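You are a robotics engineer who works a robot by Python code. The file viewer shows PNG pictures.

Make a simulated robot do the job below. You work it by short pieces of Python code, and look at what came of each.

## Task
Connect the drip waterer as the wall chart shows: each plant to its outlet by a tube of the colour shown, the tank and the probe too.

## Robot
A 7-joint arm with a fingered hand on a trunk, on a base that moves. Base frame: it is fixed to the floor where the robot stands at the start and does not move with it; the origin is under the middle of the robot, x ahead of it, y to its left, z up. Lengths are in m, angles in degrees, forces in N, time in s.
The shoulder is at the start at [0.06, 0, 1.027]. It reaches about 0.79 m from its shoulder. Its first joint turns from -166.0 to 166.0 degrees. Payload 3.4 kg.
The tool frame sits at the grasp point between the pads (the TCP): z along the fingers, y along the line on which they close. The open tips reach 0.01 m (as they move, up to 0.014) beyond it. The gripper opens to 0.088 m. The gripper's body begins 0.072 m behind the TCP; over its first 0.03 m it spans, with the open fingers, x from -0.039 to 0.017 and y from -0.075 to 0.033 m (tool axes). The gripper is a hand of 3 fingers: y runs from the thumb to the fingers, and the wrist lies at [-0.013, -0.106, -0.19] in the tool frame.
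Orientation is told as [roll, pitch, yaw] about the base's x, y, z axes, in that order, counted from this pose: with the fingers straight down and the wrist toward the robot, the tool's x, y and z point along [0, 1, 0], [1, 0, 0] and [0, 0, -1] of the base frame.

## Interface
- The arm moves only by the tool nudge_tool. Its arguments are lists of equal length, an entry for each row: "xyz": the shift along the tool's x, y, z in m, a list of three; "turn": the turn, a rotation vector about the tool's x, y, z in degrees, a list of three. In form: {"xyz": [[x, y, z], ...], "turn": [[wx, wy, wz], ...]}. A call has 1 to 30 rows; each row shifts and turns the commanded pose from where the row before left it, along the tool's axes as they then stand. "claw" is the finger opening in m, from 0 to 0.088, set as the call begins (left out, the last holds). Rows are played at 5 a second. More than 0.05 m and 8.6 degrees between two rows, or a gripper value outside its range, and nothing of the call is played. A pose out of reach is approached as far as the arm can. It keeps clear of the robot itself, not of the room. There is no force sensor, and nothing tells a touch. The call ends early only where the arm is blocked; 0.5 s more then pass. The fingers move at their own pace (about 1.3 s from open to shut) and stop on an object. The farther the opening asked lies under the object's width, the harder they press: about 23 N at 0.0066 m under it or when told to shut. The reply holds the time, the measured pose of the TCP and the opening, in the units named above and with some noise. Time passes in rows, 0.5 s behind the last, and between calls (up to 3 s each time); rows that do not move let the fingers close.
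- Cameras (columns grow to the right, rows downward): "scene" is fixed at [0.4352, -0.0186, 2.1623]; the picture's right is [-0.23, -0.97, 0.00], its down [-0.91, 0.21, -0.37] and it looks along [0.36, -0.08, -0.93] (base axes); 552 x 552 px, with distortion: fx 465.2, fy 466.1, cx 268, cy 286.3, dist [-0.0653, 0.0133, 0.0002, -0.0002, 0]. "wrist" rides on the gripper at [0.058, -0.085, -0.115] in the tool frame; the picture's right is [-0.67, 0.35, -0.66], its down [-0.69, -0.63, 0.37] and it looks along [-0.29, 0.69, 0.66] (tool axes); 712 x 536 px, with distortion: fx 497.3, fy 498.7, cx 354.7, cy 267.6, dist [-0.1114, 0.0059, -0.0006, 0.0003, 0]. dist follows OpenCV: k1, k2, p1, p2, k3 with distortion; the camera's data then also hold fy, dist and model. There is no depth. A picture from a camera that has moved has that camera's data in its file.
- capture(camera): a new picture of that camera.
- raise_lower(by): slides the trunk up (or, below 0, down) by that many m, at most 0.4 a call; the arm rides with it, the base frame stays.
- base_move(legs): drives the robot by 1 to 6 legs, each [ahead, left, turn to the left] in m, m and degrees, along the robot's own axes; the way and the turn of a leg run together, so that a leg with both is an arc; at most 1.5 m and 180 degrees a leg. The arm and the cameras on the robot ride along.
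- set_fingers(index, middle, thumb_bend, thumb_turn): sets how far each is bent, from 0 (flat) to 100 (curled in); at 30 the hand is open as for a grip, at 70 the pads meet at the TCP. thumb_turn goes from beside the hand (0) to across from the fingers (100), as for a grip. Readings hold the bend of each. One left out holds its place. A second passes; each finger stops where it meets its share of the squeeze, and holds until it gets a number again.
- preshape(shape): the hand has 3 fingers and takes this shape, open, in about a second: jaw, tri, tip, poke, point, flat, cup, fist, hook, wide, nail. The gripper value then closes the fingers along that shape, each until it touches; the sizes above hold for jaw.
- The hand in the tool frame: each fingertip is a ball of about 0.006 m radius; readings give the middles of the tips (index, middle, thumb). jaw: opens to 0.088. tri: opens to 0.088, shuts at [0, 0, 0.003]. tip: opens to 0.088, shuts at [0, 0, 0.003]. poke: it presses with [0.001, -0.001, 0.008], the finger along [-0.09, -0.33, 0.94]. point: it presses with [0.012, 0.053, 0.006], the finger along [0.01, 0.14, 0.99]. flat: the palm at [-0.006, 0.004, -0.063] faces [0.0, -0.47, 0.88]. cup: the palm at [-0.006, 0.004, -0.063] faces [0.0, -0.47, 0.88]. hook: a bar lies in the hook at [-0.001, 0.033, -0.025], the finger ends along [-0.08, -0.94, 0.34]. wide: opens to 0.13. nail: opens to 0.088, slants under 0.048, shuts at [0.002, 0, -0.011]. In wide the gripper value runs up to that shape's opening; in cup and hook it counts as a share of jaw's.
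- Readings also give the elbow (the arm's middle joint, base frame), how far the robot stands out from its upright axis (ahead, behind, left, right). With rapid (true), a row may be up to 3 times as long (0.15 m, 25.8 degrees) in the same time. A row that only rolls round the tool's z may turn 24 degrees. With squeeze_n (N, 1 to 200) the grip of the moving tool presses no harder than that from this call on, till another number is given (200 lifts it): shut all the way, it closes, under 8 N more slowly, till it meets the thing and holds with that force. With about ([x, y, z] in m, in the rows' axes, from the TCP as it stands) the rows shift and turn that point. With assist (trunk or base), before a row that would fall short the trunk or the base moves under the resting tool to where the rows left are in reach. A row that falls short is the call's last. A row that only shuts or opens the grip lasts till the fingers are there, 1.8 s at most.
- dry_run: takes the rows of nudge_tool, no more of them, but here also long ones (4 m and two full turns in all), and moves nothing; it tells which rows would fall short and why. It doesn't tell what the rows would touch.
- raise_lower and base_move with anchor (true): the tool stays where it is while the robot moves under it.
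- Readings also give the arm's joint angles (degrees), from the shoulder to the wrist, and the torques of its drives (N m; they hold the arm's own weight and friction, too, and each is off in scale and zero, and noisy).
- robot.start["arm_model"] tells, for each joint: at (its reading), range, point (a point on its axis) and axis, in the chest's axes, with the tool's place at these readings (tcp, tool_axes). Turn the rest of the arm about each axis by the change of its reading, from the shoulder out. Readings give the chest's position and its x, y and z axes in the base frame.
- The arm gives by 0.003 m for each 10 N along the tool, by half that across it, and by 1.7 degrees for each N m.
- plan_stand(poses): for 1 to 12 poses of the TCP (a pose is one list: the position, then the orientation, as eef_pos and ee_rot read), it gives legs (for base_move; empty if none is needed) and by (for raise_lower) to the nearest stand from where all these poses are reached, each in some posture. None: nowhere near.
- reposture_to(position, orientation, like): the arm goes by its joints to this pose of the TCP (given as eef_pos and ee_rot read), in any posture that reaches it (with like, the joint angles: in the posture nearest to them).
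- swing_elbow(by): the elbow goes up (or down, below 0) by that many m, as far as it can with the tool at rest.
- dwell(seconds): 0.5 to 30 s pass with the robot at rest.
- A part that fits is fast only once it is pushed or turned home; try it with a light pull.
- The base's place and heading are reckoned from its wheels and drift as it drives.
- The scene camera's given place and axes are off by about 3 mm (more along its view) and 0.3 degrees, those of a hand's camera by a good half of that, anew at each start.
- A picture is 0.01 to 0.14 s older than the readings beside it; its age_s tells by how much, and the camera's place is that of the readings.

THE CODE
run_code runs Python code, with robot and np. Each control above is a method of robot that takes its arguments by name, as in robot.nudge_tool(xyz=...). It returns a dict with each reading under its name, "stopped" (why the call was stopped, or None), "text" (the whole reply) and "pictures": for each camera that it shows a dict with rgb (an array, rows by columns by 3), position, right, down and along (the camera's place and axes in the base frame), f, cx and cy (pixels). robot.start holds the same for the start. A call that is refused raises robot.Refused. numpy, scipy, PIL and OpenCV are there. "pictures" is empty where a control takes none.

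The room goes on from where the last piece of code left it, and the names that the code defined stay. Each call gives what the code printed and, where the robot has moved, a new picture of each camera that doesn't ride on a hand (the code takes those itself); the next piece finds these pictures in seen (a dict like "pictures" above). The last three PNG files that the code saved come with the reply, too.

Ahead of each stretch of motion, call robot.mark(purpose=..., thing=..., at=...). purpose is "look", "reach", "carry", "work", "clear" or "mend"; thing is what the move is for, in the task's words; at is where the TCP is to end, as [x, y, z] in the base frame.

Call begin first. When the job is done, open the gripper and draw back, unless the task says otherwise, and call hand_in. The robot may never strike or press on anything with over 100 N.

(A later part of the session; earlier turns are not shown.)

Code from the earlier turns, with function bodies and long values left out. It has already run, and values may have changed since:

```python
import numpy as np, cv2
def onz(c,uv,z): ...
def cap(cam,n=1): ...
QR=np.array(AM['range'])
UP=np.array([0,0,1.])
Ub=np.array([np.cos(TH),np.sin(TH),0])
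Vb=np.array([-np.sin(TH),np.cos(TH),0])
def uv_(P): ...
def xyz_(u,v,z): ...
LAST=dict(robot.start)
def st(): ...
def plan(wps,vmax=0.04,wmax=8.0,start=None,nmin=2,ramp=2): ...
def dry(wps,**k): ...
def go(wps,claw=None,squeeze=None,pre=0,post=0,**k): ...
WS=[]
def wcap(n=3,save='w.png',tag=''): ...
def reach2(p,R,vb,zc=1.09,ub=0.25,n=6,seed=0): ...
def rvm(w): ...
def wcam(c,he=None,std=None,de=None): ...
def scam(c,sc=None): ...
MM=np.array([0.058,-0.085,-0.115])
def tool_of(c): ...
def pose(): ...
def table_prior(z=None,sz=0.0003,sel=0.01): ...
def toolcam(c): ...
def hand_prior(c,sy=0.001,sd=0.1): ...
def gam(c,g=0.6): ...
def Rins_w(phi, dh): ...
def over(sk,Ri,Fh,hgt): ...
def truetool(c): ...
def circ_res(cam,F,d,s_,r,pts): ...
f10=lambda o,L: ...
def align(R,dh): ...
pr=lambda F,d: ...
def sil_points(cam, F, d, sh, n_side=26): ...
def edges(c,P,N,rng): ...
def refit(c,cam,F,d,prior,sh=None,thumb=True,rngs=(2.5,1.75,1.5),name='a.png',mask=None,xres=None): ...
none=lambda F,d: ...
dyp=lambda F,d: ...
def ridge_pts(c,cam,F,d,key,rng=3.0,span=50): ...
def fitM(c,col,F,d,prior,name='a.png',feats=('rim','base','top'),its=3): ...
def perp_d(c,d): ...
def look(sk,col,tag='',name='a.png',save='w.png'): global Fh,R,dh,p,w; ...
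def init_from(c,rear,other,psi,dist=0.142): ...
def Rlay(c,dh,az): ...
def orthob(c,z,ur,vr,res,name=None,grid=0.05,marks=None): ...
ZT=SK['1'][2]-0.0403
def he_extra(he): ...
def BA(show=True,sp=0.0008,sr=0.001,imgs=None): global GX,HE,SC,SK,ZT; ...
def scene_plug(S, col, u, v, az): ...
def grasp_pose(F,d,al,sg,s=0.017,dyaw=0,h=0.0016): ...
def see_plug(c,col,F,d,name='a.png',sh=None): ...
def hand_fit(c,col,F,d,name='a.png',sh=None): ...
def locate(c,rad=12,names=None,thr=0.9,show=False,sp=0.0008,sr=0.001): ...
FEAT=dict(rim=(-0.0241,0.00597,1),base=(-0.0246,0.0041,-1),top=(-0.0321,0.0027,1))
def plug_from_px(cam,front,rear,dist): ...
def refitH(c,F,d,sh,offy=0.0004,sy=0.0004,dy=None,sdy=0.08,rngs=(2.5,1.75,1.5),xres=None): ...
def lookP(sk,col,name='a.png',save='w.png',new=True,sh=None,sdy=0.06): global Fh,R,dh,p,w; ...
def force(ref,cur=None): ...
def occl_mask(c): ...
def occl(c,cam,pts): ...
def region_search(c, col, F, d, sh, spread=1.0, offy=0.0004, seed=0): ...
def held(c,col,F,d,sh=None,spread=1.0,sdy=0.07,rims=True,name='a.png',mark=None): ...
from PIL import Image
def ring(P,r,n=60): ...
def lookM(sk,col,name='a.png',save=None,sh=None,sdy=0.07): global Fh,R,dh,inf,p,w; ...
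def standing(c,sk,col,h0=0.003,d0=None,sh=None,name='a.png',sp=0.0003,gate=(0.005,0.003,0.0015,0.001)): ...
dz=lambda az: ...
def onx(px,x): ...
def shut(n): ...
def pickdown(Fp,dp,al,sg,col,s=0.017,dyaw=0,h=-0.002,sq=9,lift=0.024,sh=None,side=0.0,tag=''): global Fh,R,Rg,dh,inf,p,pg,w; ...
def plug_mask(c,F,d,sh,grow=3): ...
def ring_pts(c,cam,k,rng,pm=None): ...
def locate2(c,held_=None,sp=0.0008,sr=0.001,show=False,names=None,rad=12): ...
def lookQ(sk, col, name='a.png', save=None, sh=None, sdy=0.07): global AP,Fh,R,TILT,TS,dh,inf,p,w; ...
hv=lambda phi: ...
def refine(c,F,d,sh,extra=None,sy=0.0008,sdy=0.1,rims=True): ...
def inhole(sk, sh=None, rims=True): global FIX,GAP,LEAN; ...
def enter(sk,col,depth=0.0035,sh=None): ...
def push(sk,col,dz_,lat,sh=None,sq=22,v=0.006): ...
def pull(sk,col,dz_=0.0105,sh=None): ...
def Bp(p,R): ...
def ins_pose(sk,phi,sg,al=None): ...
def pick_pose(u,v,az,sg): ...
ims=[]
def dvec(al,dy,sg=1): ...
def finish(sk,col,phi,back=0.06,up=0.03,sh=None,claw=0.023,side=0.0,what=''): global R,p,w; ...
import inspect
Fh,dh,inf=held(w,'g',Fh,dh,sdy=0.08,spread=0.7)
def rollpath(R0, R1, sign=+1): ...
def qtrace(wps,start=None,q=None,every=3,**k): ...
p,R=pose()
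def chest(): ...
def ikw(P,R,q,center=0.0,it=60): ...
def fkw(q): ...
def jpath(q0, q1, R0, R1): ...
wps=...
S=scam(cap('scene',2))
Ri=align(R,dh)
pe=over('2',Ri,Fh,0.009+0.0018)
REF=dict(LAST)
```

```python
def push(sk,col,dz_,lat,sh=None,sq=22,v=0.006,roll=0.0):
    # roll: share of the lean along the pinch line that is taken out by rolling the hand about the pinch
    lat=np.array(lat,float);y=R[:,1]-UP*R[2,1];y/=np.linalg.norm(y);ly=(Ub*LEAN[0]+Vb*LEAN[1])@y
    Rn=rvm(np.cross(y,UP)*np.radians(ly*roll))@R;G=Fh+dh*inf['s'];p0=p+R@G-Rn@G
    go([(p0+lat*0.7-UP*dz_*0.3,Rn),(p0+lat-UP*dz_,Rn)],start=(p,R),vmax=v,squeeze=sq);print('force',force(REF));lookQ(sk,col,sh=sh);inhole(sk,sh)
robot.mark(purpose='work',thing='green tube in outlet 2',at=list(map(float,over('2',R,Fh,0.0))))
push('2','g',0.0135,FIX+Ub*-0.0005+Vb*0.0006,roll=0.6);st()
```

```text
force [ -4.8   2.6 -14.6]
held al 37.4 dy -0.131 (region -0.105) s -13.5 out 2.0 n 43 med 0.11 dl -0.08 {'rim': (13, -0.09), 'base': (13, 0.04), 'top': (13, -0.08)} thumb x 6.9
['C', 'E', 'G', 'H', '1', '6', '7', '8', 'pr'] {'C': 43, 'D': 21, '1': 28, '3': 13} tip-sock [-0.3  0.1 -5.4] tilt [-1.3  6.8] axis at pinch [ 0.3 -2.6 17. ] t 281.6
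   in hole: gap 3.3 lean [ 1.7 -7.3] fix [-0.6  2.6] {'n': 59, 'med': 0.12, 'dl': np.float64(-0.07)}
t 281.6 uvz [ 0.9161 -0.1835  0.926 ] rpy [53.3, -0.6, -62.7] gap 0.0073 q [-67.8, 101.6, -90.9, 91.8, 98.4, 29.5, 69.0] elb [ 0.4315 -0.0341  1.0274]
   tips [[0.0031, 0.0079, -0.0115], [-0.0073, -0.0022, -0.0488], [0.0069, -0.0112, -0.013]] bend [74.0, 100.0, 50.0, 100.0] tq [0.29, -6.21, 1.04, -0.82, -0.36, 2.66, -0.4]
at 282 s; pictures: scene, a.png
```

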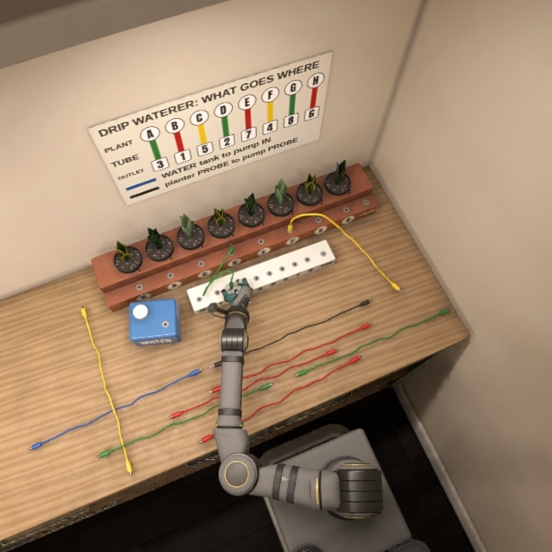

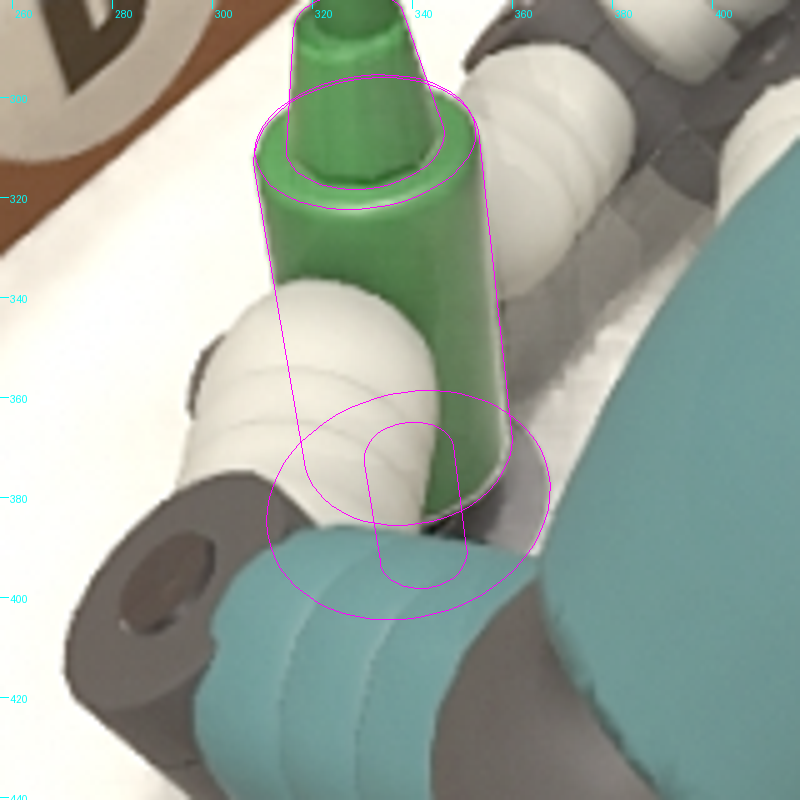

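```python
push('2','g',0.002,FIX*1.25,roll=0.5,v=0.003);st()
```

```text
force [ -4.4   4.3 -10. ]
held al 38.5 dy -0.110 (region -0.123) s -12.2 out 1.7 n 54 med 0.41 dl -0.09 {'rim': (13, 0.0), 'base': (13, 0.21), 'top': (13, -0.37)} thumb x 6.0
['C', 'E', 'G', '1', '6', '7', '8', 'pr'] {'C': 48, 'D': 24, '1': 26, '3': 14} tip-sock [ 0.3  0.1 -9.4] tilt [1.1 2.9] axis at pinch [-0.1 -1.  11.7] t 282.5
   in hole: gap -0.3 lean [-1.2 -3.1] fix [0.3 0.8] {'n': 59, 'med': 0.26, 'dl': np.float64(-0.12)}
t 282.5 uvz [ 0.9146 -0.1808  0.9212] rpy [53.5, -3.9, -62.9] gap 0.0069 q [-68.9, 101.8, -88.8, 91.3, 92.8, 25.1, 72.8] elb [ 0.4313 -0.0328  1.0303]
   tips [[0.0027, 0.009, -0.0109], [-0.0073, -0.0022, -0.0488], [0.006, -0.0108, -0.012]] bend [74.0, 100.0, 50.0, 100.0] tq [-1.18, -7.42, -1.28, -1.29, -0.06, 1.67, -0.25]
at 283 s; pictures: scene, a.png
```

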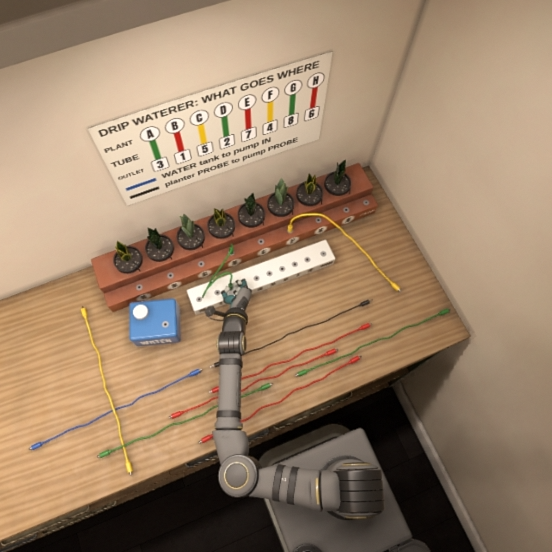

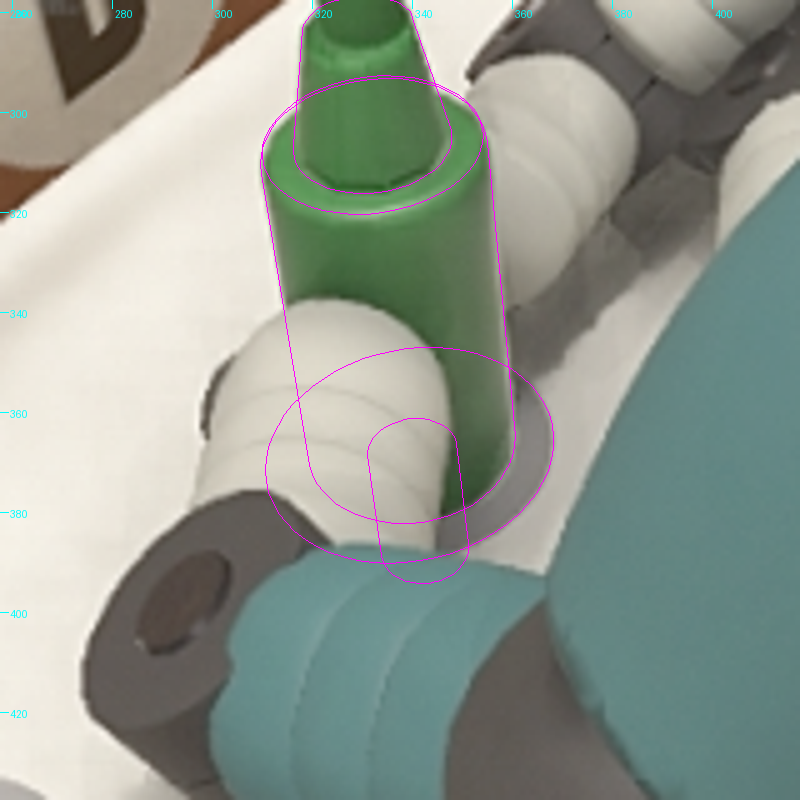

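```python
finish('2','g',18,back=0.07,up=0.035,what='green tube D-2')
S=scam(cap('scene',4));orthob(S,ZT+0.004,(0.48,1.1),(-0.55,0.5),0.0008,'o.png')
```

```text
pull [-5.8  1.2  0. ]
held al 37.8 dy -0.061 (region -0.079) s -13.3 out 2.4 n 51 med 0.18 dl -0.07 {'rim': (13, 0.01), 'base': (13, 0.11), 'top': (13, -0.32)} thumb x 4.2
['C', 'E', 'G', 'H', '1', '6', '7', '8', 'pr'] {'C': 48, 'D': 20, '1': 25, '2': 7, '3': 11} tip-sock [  0.6  -0.2 -10.1] tilt [0.9 0.1] axis at pinch [ 0.2 -0.3 12.2] t 283.4
   in hole: gap -0.6 lean [-1.1  0.1] fix [ 0.3 -0. ] {'n': 61, 'med': 0.22, 'dl': np.float64(-0.09)}
t 286.2 uvz [ 0.848  -0.2014  0.959 ] rpy [53.0, -3.8, -62.7] gap 0.0239 q [-81.0, 96.1, -88.7, 112.8, 105.8, 27.7, 51.9] elb [ 0.3803 -0.0079  1.051 ]
   tips [[0.0011, 0.0174, -0.0091], [-0.008, -0.0021, -0.04], [0.0014, -0.0184, -0.013]] bend [70.0, 93.0, 50.0, 100.0] tq [0.78, -8.75, -7.08, 1.24, 0.0, -0.54, -0.02]
standing: gap -0.2 tilt [ 3.6 -2.2] rear [-1.3  0.9 24.1] 84 0.2 [0.45 0.08 0.39 0.82 0.56]
at 286 s; pictures: scene, w.png, a.png, o.png
```

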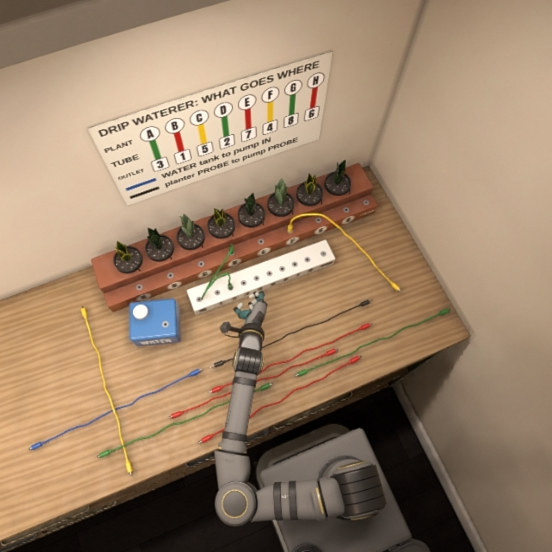

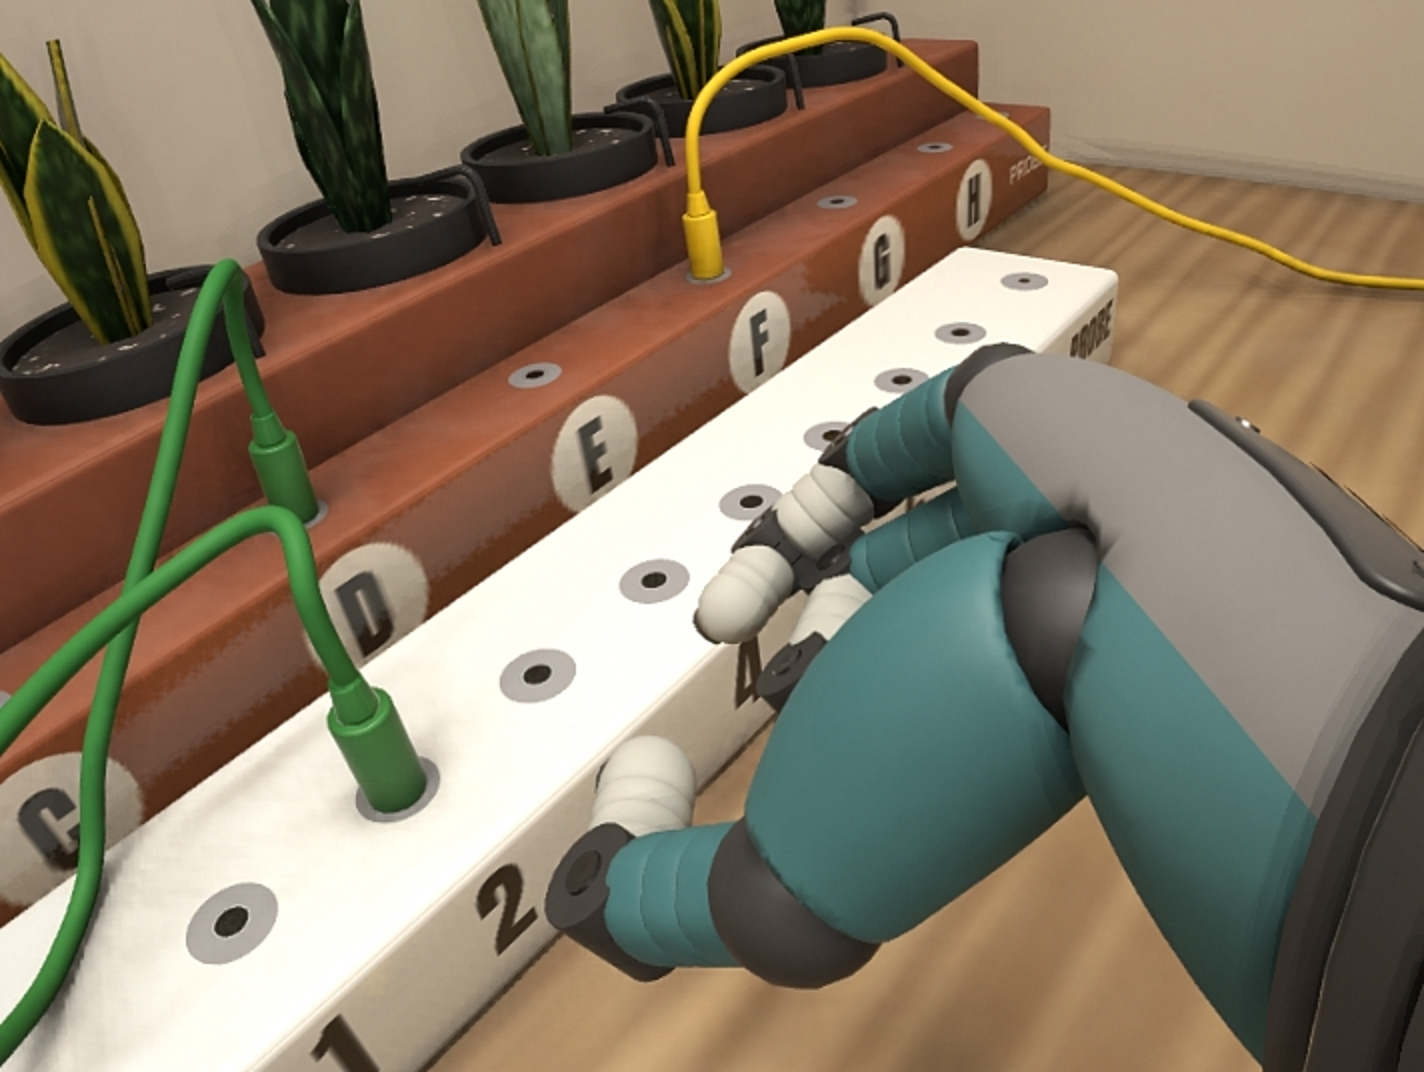

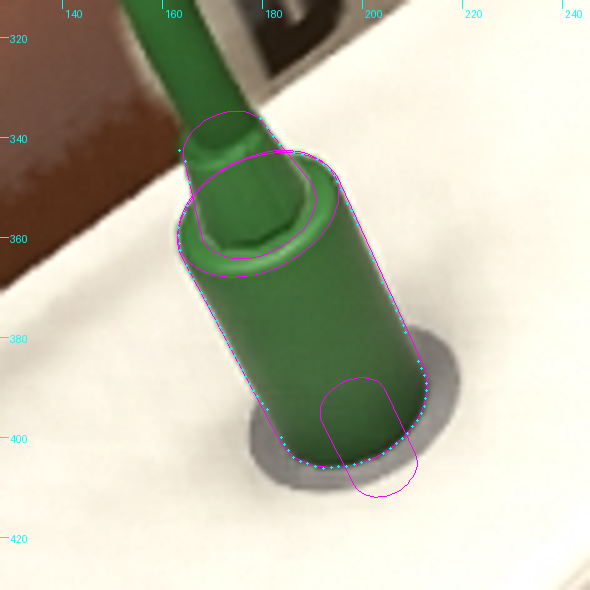

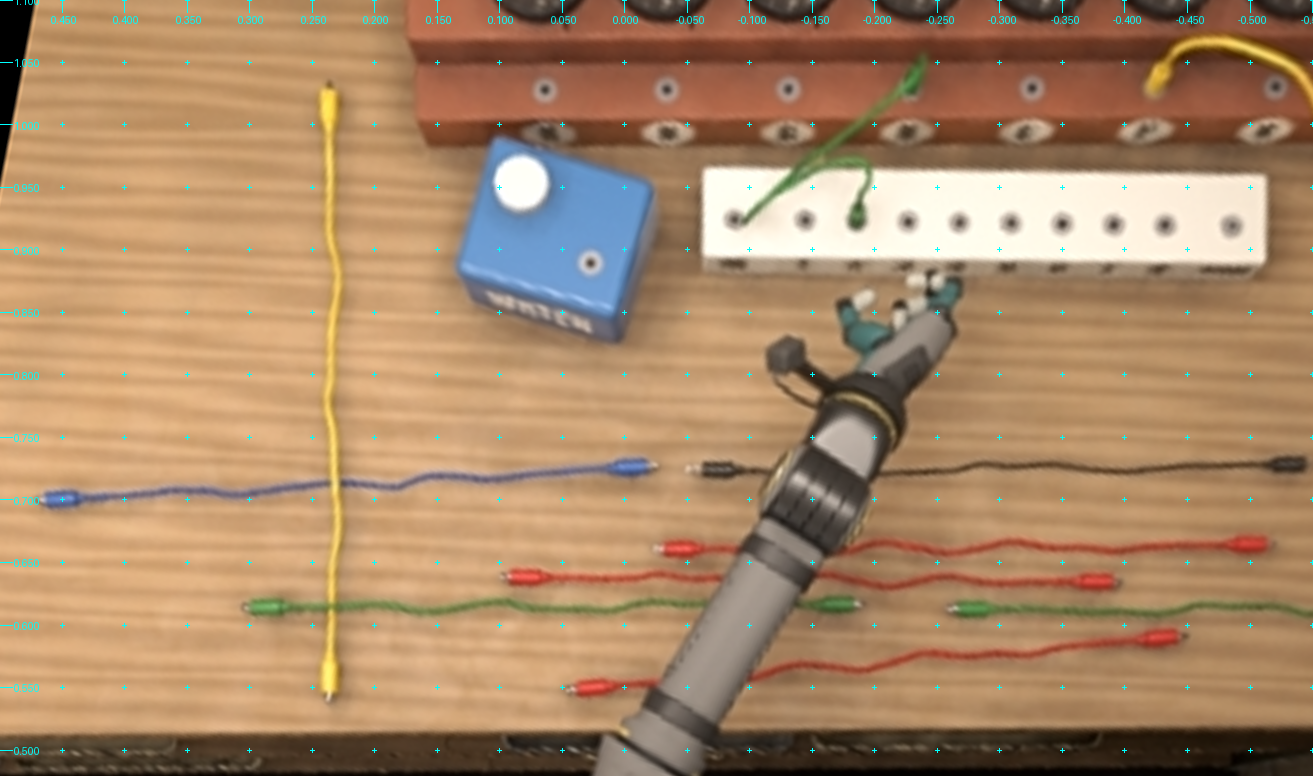

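```python
def mpick(u,v,az,al=46): return grasp_pose(xyz_(u,v,ZT+0.0064)+dz(az)*0.0124,dz(az),al,-1,s=0.0185,h=-0.001)
def mins(sk,phi,al=43): return ins_pose(sk,phi,-1,al)
tasks={'R1L':mpick(0.662,-0.043,90),'B':mins('B',20),'R1R':mpick(0.79,-0.33,-115),'1':mins('1',-25),'G1L':mpick(0.617,0.287,90),'A':mins('A',30),'G1R':mpick(0.68,-0.135,-135),'3':mins('3',45),'Y1n':mpick(0.56,0.236,180),'C':mins('C',20),'BL':mpick(0.702,0.452,90),'T':mins('T',0),'IN':mins('IN',-10)}
print(uv_(LAST['chest position']),LAST['robot x, y, heading'],LAST['trunk travel left (down, up)'],LAST['stands out'])
for vb in (0.0,0.06,0.12):
    print('vb',vb)
    for k,(P_,R_) in tasks.items(): print('  ',k,reach2(*Bp(P_,R_),vb,zc=1.083,n=8))
```

```text
[ 0.2446 -0.2556  1.0812] [0.2863, -0.2073, 9.4] [-0.555, 0.035] [0.612, 0.251, 0.318, 0.249]
vb 0.0
   R1L [(12, [14, 56, -10, 77, 25, 103, 133])]
   B [(50, [-20, 64, -34, 60, -20, 13, 121])]
   R1R [(63, [19, 52, -4, 83, -89, 36, 63])]
   1 [(35, [-36, 83, -73, 66, 21, 45, 133])]
   G1L [(24, [29, 92, 81, 92, -35, 71, -148])]
   A [(52, [-25, 63, -31, 61, -22, 11, 119])]
   G1R [(37, [4, 39, 9, 109, -73, 67, 85])]
   3 [(65, [26, 52, -6, 77, 98, 27, -50])]
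   Y1n [(7, [-44, 59, -2, 69, -2, 108, 116])]
   C [(55, [-2, 63, -21, 57, -29, 9, 115])]
   BL []
   T [(38, [-65, 62, -67, 97, 2, 24, 134])]
   IN [(39, [-46, 78, -72, 80, 26, 29, 121])]
vb 0.06
   R1L [(6, [21, 61, -9, 67, 20, 108, 130])]
   B [(54, [-9, 63, -27, 60, -24, 10, 116])]
   R1R [(61, [25, 57, -5, 74, -86, 30, 55])]
   1 [(33, [-25, 75, -60, 65, 2, 38, 139])]
   G1L [(26, [-29, 46, -19, 98, 56, 88, 146])]
   A [(57, [-17, 61, -26, 64, -24, 6, 114])]
   G1R [(37, [11, 39, 7, 109, -79, 62, 83])]
   3 [(58, [30, 60, -10, 63, 88, 34, -38])]
   Y1n [(15, [-44, 52, -9, 84, -3, 100, 109])]
   C [(48, [12, 65, -6, 50, -37, 11, 108])]
   BL [(12, [-11, 93, 78, 32, -25, 88, -159])]
   T [(45, [-59, 60, -67, 101, 3, 16, 127])]
   IN [(40, [-35, 69, -60, 80, 2, 21, 131])]
vb 0.12
   R1L [(0, [37, 69, 11, 52, 3, 114, 136])]
   B [(53, [3, 63, -16, 55, -30, 9, 111])]
   R1R [(53, [32, 64, -4, 60, -77, 27, 41])]
   1 [(32, [-14, 73, -54, 61, -6, 35, 139])]
   G1L [(28, [-15, 44, -11, 101, 46, 86, 143])]
   A [(58, [-5, 59, -17, 63, -30, 4, 109])]
   G1R [(40, [17, 40, 5, 107, -83, 57, 80])]
   3 [(37, [57, 80, 52, 39, -5, 30, 3])]
   Y1n [(21, [-38, 47, -10, 95, -8, 94, 106])]
   C [(34, [26, 74, 16, 36, -45, 17, 94])]
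   BL [(15, [6, 93, 81, 53, -30, 85, -157])]
   T [(44, [-49, 55, -63, 103, -5, 9, 128])]
   IN [(43, [-25, 67, -56, 78, -1, 17, 128])]
at 286 s; pictures: none, as the robot has not moved
```

```python
Fp,dp=scene_plug(S,'r',0.662,-0.043,90)
p,R=pose();q0=np.array(LAST['joint angles'])
pg,Rg=grasp_pose(Fp,dp,46,-1,s=0.0185,h=-0.001)
ph=pg+UP*0.04-dp*0.02
def bestq(P_,R_,q0,n=12,seed=0):
    rng=np.random.default_rng(seed);out=[]
    for k in range(n):
        qs=np.array(q0,float)+(rng.normal(0,45,7) if k else 0);q,e=ikw(P_,R_,np.clip(qs,QR[:,0],QR[:,1]),0.3,60)
        if e<1e-3: out.append((np.abs(q-q0).max()+0.3*np.abs(q-q0).sum(),int(np.min(np.minimum(q-QR[:,0],QR[:,1]-q))),q))
    out.sort(key=lambda a:a[0])
    for o in out[:4]: print('%.0f'%o[0],o[1],np.round(o[2]).astype(int))
    return out[0][2] if out else None
q1=bestq(ph,Rg,q0)
for t in np.linspace(0,1,6):
    P_,R_=fkw(q0+(q1-q0)*t);print('%.2f'%t,uv_(P_).round(3),'z',uv_(R_[:,2]).round(2),'cam',uv_(R_@MM).round(3))
f=jpath(q0,q1,R,Rg)
wps=[(xyz_(0.78,-0.18,0.985),f(0.2)),(xyz_(0.70,-0.125,0.975),f(0.6)),(ph,Rg)]
r=dry(wps,start=(p,R));qtrace(wps,start=(p,R))
```

```text
plug [ 0.6601 -0.046   0.8862] az 91
222 15 [-26  48 -24  85  54  99 149]
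222 15 [-26  48 -24  85  54  99 149]
222 15 [-25  48 -23  85  53  99 149]
222 15 [-25  48 -23  85  53  99 149]
0.00 [ 0.848 -0.201  0.959] z [ 0.77  0.2  -0.6 ] cam [-0.082  0.071  0.11 ]
0.20 [ 0.809 -0.218  0.833] z [ 0.61  0.32 -0.73] cam [-0.021  0.025  0.151]
0.40 [ 0.752 -0.183  0.767] z [ 0.46  0.45 -0.76] cam [ 0.03  -0.037  0.147]
0.60 [ 0.705 -0.124  0.768] z [ 0.33  0.57 -0.75] cam [ 0.06  -0.088  0.112]
0.80 [ 0.677 -0.076  0.827] z [ 0.17  0.68 -0.72] cam [ 0.075 -0.116  0.069]
1.00 [ 0.66  -0.063  0.919] z [-0.01  0.72 -0.69] cam [ 0.086 -0.122  0.038]
20 rows: every row is in reach
fingertips at the last pose, as now bent (base frame): [[0.647, 0.039, 0.925], [0.67, 0.028, 0.953], [0.683, 0.043, 0.926]]
0 [ 0.84  -0.201  0.961] [-82  94 -89 114 102  30  55] 0.0 cam [ 0.763 -0.132  1.076]
3 [ 0.799 -0.188  0.981] [-83  83 -96 114  81  49  73] 0.0 cam [ 0.758 -0.144  1.123]
6 [ 0.764 -0.172  0.985] [-80  75 -98 109  72  69  87] 0.0 cam [ 0.763 -0.164  1.139]
9 [ 0.734 -0.154  0.982] [-74  69 -96 102  68  86 100] 0.0 cam [ 0.768 -0.187  1.129]
12 [ 0.708 -0.133  0.977] [-67  64 -90  99  70 100 111] 0.0 cam [ 0.764 -0.208  1.1  ]
15 [ 0.684 -0.104  0.962] [-59  63 -79  93  73 113 124] 0.0 cam [ 0.76  -0.207  1.048]
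18 [ 0.663 -0.068  0.925] [-47  61 -58  86  73 115 139] 0.1 cam [ 0.749 -0.188  0.969]
19 [ 0.66  -0.063  0.919] [-45  61 -54  85  73 115 141] 0.1 cam [ 0.746 -0.185  0.957]
at 286 s; pictures: scene
```

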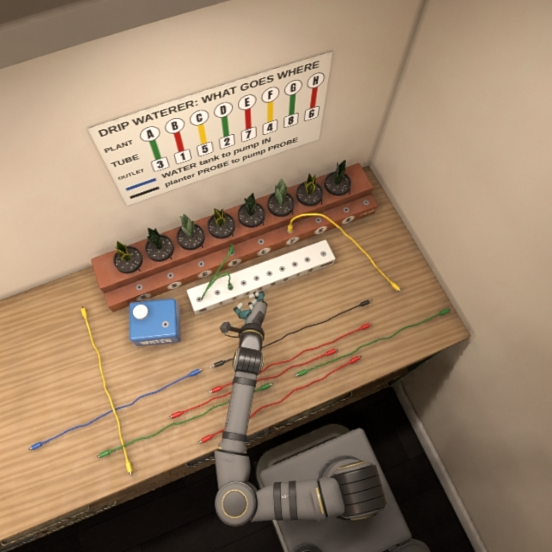

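```python
robot.mark(purpose='reach',thing='red tube for B-1, first plug',at=list(map(float,pg)))
go(wps,start=(p,R),claw=0.023);st()
w=wcap(n=2,tag='R1L hover');p,R=locate(w,show=True)
Fp,dp=see_plug(w,'r',Fp,dp)
```

```text
t 290.7 uvz [ 0.6609 -0.0611  0.9178] rpy [-45.5, 0.1, -170.0] gap 0.0239 q [-40.3, 56.7, -45.8, 85.1, 67.2, 109.5, 143.1] elb [ 0.4947 -0.1266  1.2047]
   tips [[0.0011, 0.0174, -0.0091], [-0.008, -0.0021, -0.04], [0.0014, -0.0184, -0.013]] bend [70.0, 93.0, 50.0, 100.0] tq [1.63, -10.8, -3.19, -2.73, 0.27, 0.55, 0.04]

seen [ 0.6608 -0.0431  0.8863] az 92.5 el -1.4 moved [ 0.2  2.9 -0.2] h 6.5 87 0.19
at 291 s; pictures: scene, w.png, a.png
```

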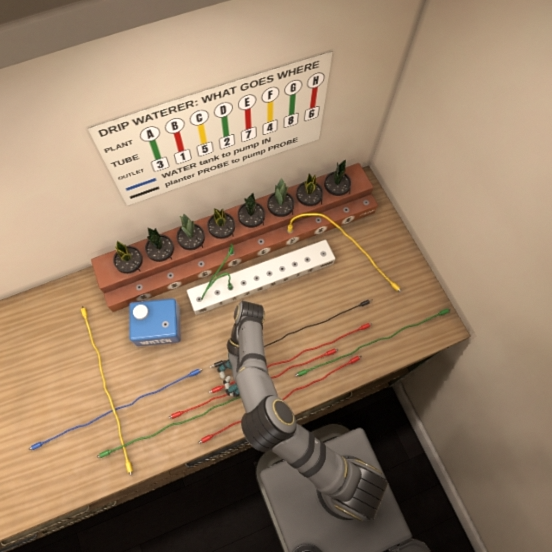

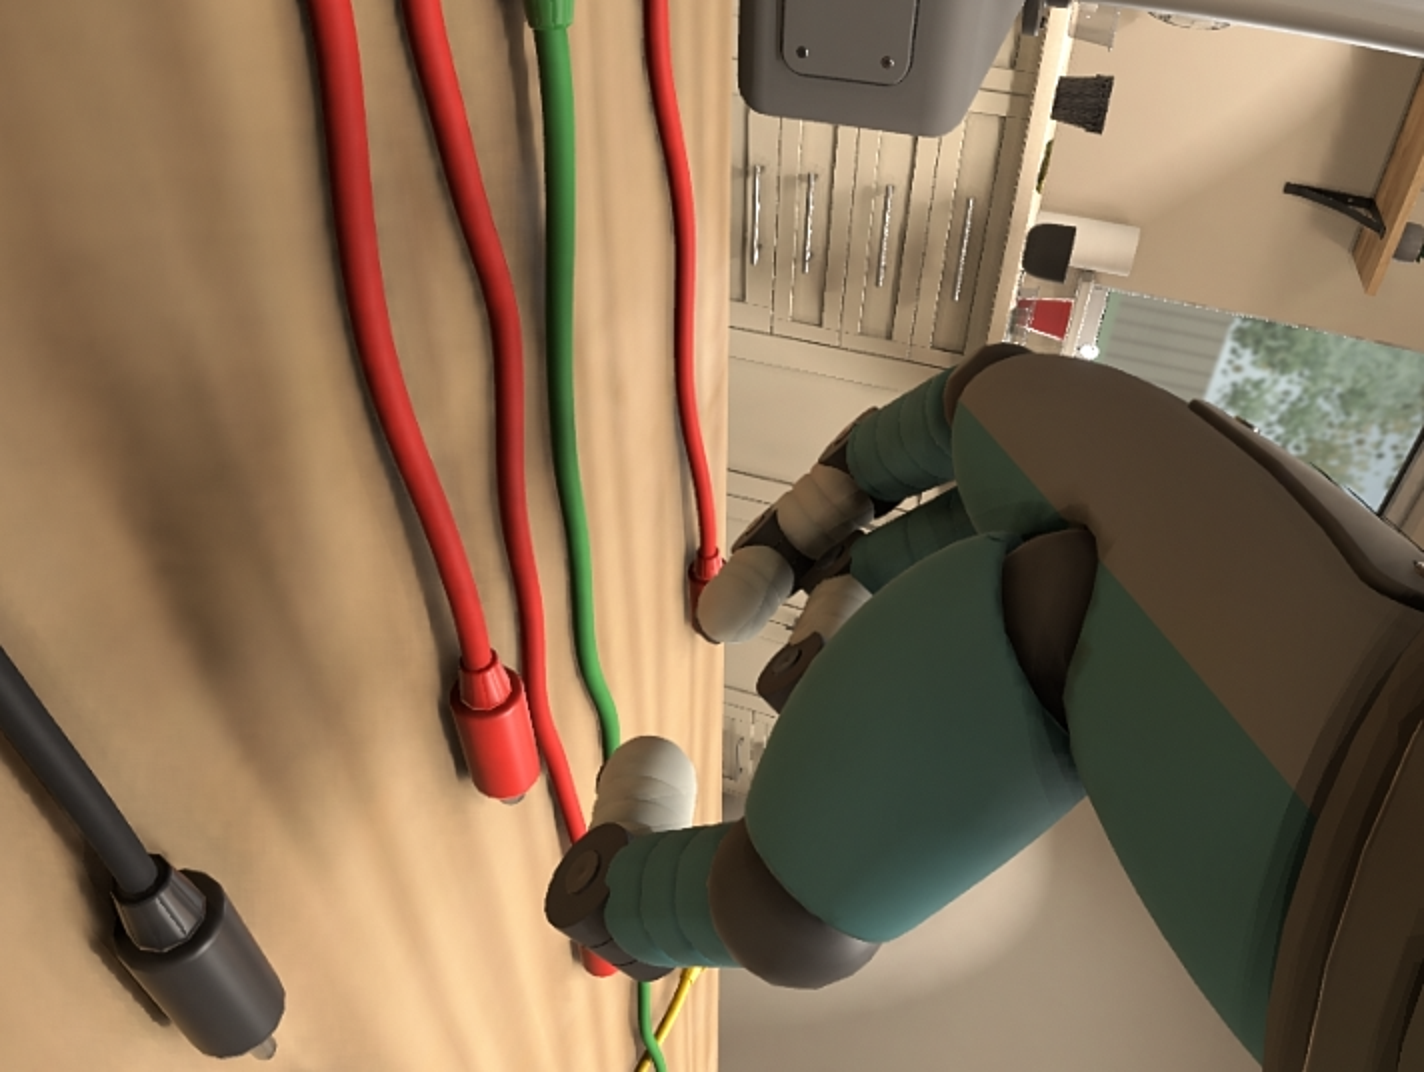

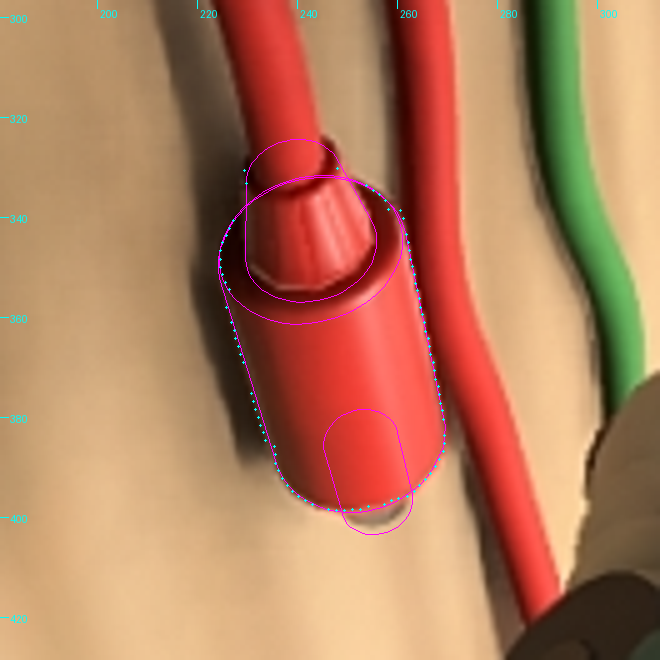

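```python
cam=wcam(w,de=w['de'])
for px in [(257,200),(259,260),(265,320),(268,350),(274,375),(281,395),(290,418)]:
    print(px,uv_(onz(cam,np.array(px,float),ZT+0.0027)).round(4))
print(uv_(Fp),uv_(dp))
print(uv_(onz(cam,np.array([100,482.]),ZT+0.006)))
```

```text
(257, 200) [ 0.6331 -0.0958  0.8825]
(259, 260) [ 0.6374 -0.0733  0.8825]
(265, 320) [ 0.6401 -0.0449  0.8825]
(268, 350) [ 0.6417 -0.0285  0.8825]
(274, 375) [ 0.6407 -0.0103  0.8825]
(281, 395) [0.6382 0.0085 0.8825]
(290, 418) [0.634  0.0348 0.8825]
[ 0.6602 -0.0307  0.886 ] [-0.0444  0.9987 -0.0237]
[ 0.7239 -0.0742  0.8858]
at 291 s; pictures: none, as the robot has not moved
```

```python
def pickdown(Fp,dp,al,sg,col,s=0.0185,dyaw=0,h=-0.001,sq=10,lift=0.024,sh=None,side=0.0,tag='',via=None):
    global w,p,R,Fh,dh,inf,pg,Rg
    pg,Rg=grasp_pose(Fp,dp,al,sg,s=s,dyaw=dyaw,h=h);ref=dict(LAST);y=Rg[:,1]
    via=via or [(0.0,0.010)]
    wps=[(pg+y*a+UP*b,Rg) for a,b in via]+[(pg+y*side,Rg)];pg=pg+y*side
    r=robot.dry_run(**dict(zip(('xyz','turn'),plan(wps,start=(p,R),vmax=0.012)[:2])))
    if 'every row' not in r['text']: print(r['text']);return
    go(wps,start=(p,R),vmax=0.012);f1=force(ref)
    shut(sq);print('down force',f1,'closed',force(ref),'gap',LAST['finger_gap'])
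    p0,R0=pose();go([(p0+UP*lift,R0)],vmax=0.009);st()
    w=wcap(n=1,tag=tag+' lifted');p,R=locate(w)
    a=np.radians(al);d0=np.array([sg*np.cos(a),0,np.sin(a)]);mid=(w['tips'][0]+w['tips'][2])/2
    Fh,dh,inf=held(w,col,mid+d0*s,d0,sh=sh,spread=1.3,sdy=0.12,rims=False)
    print('F',Fh,'d',dh)
pickdown(Fp,dp,47,-1,'r',s=0.0195,dyaw=-2,side=-0.013,via=[(-0.005,0.013),(-0.0062,0.0045)],tag='R1L')
```

```text
down force [ 1.4 -0.2 -1.6] closed [ 2.   0.2 -3.9] gap 0.0117
t 294.9 uvz [ 0.6765 -0.0395  0.9031] rpy [-47.3, -0.2, -169.7] gap 0.0087 q [-33.5, 58.3, -35.1, 77.9, 65.6, 105.5, 147.6] elb [ 0.5167 -0.1421  1.1964]
   tips [[0.0023, 0.0092, -0.0091], [-0.0075, -0.0031, -0.0459], [0.0016, -0.013, -0.012]] bend [74.0, 98.0, 50.0, 100.0] tq [1.46, -12.79, -2.88, -2.96, 0.18, 0.71, 0.03]
held al 53.5 dy -0.038 (region -0.100) s -19.0 out 2.5 n 14 med 0.15 dl -0.03  thumb x 1.6
F [-0.0073 -0.0022  0.0062] d [-0.5941 -0.0384  0.8035]
at 295 s; pictures: scene, w.png, a.png
```

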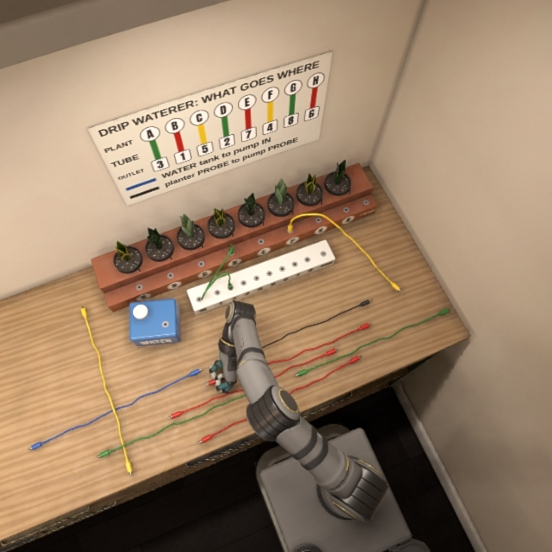

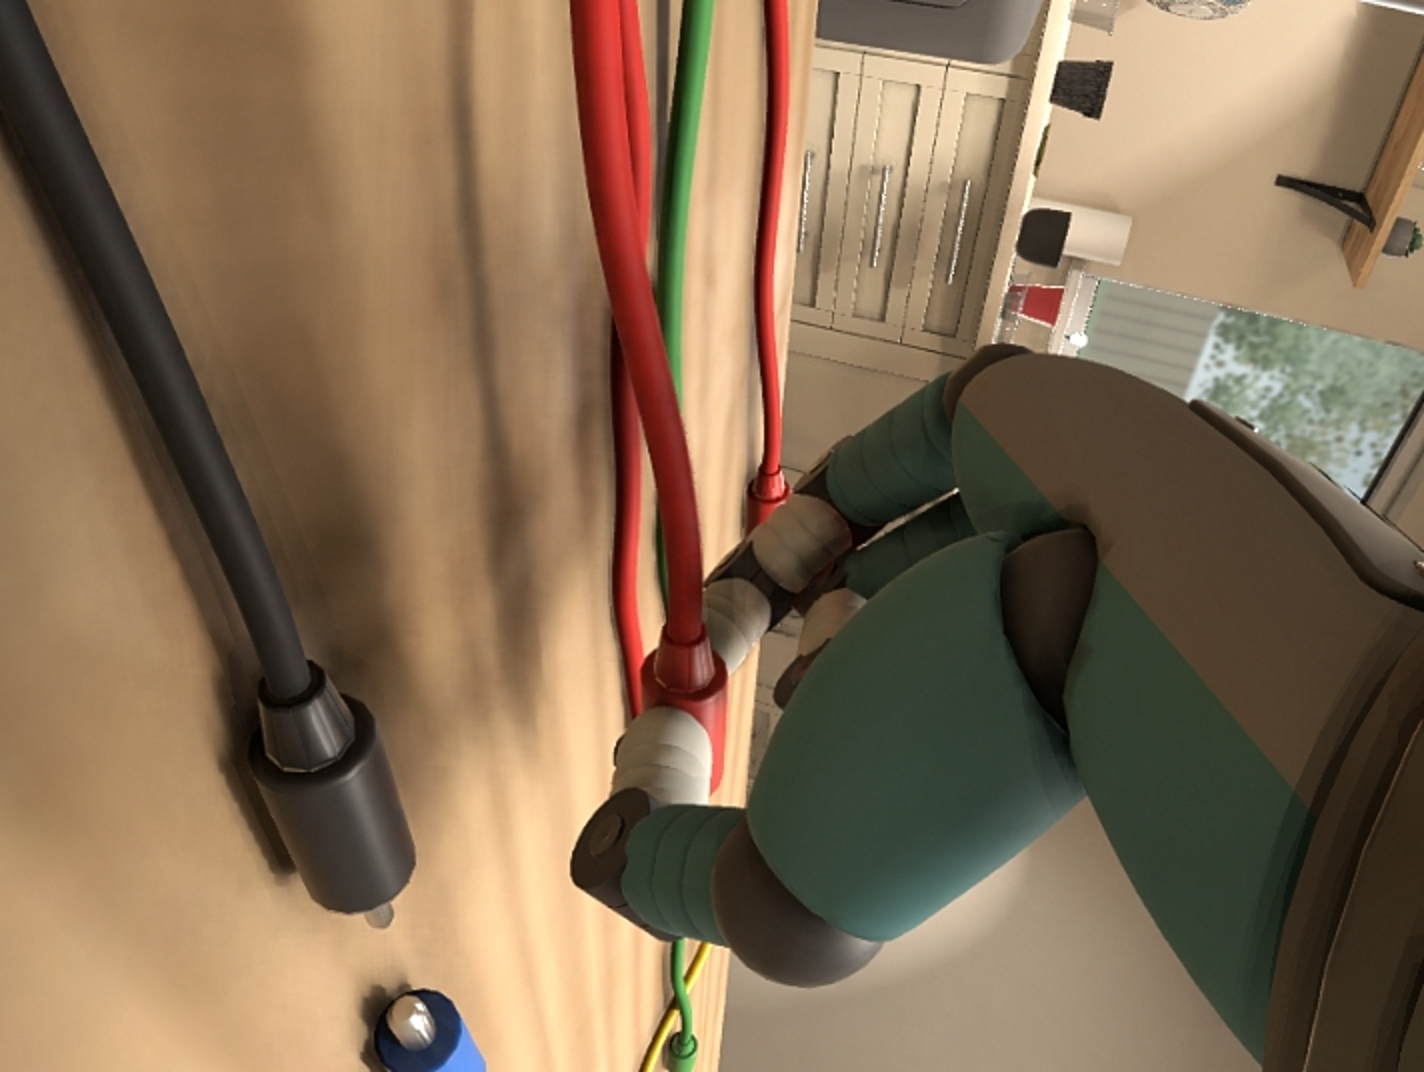

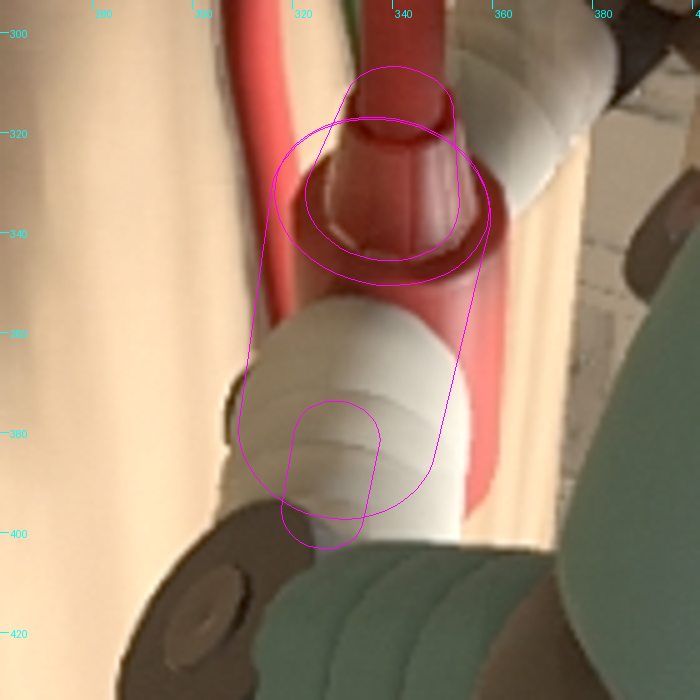

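```python
def sc_r(rgb):
    f=rgb.astype(np.float32)+4;r,g,b=f[...,0],f[...,1],f[...,2];m=(r+g+b)/3
    return (((r-g)-1.5*np.maximum(g-b,0))/m-0.45)/0.3
c2=[c for c in WS if c['tag']=='2 clear'][-1]
ims=[]
for c in (w,c2):
    s_=sc_r(c['rgb']);ims.append(np.clip(128+s_*100,0,255).astype(np.uint8))
Image.fromarray(np.concatenate(ims,1)).save('b.png')
for px in [(340,350),(358,360),(357,380),(325,345),(340,330),(322,352)]: print(w['rgb'][px[1],px[0]],end=' ')
print()
for px in [(330,170),(200,240),(300,250),(100,300),(400,160),(420,100),(280,160)]: print(c2['rgb'][px[1],px[0]],end=' ')
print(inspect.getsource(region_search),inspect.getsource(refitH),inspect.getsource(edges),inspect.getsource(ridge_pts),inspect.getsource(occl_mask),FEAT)
```

```text
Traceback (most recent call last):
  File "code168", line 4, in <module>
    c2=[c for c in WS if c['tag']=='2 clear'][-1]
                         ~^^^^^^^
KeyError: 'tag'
at 295 s; pictures: none, as the robot has not moved
```

```python
c2=[c for c in WS if c.get('tag')=='2 clear'][-1]
ims=[]
for c in (w,c2):
    s_=sc_r(c['rgb']);ims.append(np.clip(128+s_*100,0,255).astype(np.uint8))
Image.fromarray(np.concatenate(ims,1)).save('b.png')
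for px in [(340,350),(358,360),(357,380),(325,345),(340,330),(322,352)]: print(w['rgb'][px[1],px[0]],end=' ')
print()
for px in [(330,170),(200,240),(300,250),(100,300),(400,160),(420,100),(280,160)]: print(c2['rgb'][px[1],px[0]],end=' ')
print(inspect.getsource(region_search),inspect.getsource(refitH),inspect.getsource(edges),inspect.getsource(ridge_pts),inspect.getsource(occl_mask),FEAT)
```

```text
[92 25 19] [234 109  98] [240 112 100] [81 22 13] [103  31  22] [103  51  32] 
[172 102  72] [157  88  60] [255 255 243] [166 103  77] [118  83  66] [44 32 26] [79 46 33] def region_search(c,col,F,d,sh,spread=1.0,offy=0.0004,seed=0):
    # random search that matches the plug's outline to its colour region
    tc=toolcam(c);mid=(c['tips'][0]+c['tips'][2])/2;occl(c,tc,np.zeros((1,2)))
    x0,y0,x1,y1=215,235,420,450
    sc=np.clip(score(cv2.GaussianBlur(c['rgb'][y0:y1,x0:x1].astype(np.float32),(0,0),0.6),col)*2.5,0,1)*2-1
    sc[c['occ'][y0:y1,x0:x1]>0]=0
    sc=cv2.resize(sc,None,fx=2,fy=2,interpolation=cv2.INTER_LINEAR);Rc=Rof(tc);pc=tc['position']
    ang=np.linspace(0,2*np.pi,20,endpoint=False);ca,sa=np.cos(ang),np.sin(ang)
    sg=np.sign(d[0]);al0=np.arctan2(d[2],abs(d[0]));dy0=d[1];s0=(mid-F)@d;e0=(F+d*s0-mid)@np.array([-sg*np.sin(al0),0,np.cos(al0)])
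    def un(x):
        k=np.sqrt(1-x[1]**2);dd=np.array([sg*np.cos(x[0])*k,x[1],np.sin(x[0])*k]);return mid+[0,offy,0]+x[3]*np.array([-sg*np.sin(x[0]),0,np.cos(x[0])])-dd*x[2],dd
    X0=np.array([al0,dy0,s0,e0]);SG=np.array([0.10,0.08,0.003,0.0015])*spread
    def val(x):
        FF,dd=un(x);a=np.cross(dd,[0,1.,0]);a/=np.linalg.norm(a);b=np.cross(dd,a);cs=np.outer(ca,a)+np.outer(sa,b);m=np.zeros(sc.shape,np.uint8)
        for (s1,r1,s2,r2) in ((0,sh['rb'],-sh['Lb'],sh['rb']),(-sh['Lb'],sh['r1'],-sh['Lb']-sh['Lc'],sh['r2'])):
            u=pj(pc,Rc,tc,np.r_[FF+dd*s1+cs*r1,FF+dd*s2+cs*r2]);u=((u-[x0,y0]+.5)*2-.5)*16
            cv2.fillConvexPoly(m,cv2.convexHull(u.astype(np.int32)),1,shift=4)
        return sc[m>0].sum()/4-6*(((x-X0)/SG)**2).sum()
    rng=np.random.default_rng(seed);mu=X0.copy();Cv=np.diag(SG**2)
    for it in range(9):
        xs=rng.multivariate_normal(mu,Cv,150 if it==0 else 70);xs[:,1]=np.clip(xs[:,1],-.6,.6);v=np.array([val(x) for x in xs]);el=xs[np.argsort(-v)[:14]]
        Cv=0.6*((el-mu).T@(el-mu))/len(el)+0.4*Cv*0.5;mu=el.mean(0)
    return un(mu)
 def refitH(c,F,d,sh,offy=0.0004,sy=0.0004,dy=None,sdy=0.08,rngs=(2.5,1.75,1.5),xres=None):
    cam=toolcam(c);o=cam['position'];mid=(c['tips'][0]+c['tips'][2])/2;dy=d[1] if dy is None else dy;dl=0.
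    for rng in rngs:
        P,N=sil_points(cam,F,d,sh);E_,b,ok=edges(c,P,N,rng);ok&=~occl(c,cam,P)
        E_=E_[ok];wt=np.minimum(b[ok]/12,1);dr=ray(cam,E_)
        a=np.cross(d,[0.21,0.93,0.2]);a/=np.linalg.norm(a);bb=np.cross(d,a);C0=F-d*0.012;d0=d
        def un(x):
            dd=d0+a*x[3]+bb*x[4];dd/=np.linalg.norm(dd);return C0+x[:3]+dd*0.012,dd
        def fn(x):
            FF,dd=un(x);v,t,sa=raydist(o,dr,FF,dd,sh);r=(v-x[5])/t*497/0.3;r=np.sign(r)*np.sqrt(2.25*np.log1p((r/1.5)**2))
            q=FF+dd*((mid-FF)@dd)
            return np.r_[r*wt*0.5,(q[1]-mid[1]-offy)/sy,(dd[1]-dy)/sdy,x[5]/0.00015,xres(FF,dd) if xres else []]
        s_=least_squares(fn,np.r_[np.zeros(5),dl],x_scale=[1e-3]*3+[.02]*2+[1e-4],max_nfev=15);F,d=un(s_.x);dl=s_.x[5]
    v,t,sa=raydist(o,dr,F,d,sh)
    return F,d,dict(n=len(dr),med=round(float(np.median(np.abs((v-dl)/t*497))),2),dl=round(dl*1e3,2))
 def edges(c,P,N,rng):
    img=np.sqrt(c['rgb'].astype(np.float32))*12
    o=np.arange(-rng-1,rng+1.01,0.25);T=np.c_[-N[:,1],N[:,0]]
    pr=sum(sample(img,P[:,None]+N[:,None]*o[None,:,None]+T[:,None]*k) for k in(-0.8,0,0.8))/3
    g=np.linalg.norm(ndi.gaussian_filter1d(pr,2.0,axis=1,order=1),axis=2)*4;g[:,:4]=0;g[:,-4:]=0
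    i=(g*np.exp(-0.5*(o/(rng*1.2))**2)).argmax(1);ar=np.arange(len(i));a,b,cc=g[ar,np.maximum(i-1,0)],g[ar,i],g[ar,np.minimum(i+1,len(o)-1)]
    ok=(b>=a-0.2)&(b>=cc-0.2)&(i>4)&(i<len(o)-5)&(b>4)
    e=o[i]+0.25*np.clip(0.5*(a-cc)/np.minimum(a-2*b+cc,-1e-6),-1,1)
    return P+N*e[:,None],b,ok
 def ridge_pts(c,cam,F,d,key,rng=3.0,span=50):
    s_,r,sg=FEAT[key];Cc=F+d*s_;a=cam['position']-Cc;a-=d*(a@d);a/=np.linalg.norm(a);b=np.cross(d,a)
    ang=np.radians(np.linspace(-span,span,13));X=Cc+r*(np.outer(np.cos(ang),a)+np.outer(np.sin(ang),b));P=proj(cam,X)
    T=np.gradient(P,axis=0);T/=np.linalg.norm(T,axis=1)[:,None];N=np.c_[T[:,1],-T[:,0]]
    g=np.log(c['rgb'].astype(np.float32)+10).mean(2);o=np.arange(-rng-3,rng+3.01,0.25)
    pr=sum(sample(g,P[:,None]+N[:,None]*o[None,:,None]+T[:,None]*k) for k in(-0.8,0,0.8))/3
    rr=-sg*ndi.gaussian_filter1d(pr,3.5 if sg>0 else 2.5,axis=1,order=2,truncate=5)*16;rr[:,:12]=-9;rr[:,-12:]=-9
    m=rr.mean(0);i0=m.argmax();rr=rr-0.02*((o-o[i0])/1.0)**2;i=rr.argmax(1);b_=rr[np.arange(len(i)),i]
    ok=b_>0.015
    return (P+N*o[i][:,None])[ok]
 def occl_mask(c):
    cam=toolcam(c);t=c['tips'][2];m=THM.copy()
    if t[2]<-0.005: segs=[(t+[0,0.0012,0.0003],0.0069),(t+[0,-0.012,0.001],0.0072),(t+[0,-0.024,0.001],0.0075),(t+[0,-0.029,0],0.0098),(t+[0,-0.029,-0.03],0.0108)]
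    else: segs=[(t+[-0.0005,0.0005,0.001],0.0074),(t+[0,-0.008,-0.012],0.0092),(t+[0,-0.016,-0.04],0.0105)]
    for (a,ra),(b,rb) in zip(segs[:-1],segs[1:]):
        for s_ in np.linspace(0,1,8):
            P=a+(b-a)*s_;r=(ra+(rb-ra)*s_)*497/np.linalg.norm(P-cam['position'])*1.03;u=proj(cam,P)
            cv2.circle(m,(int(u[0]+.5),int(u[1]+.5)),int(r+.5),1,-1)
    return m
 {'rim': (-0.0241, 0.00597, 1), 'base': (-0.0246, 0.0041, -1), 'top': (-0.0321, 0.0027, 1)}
at 295 s; pictures: b.png
```

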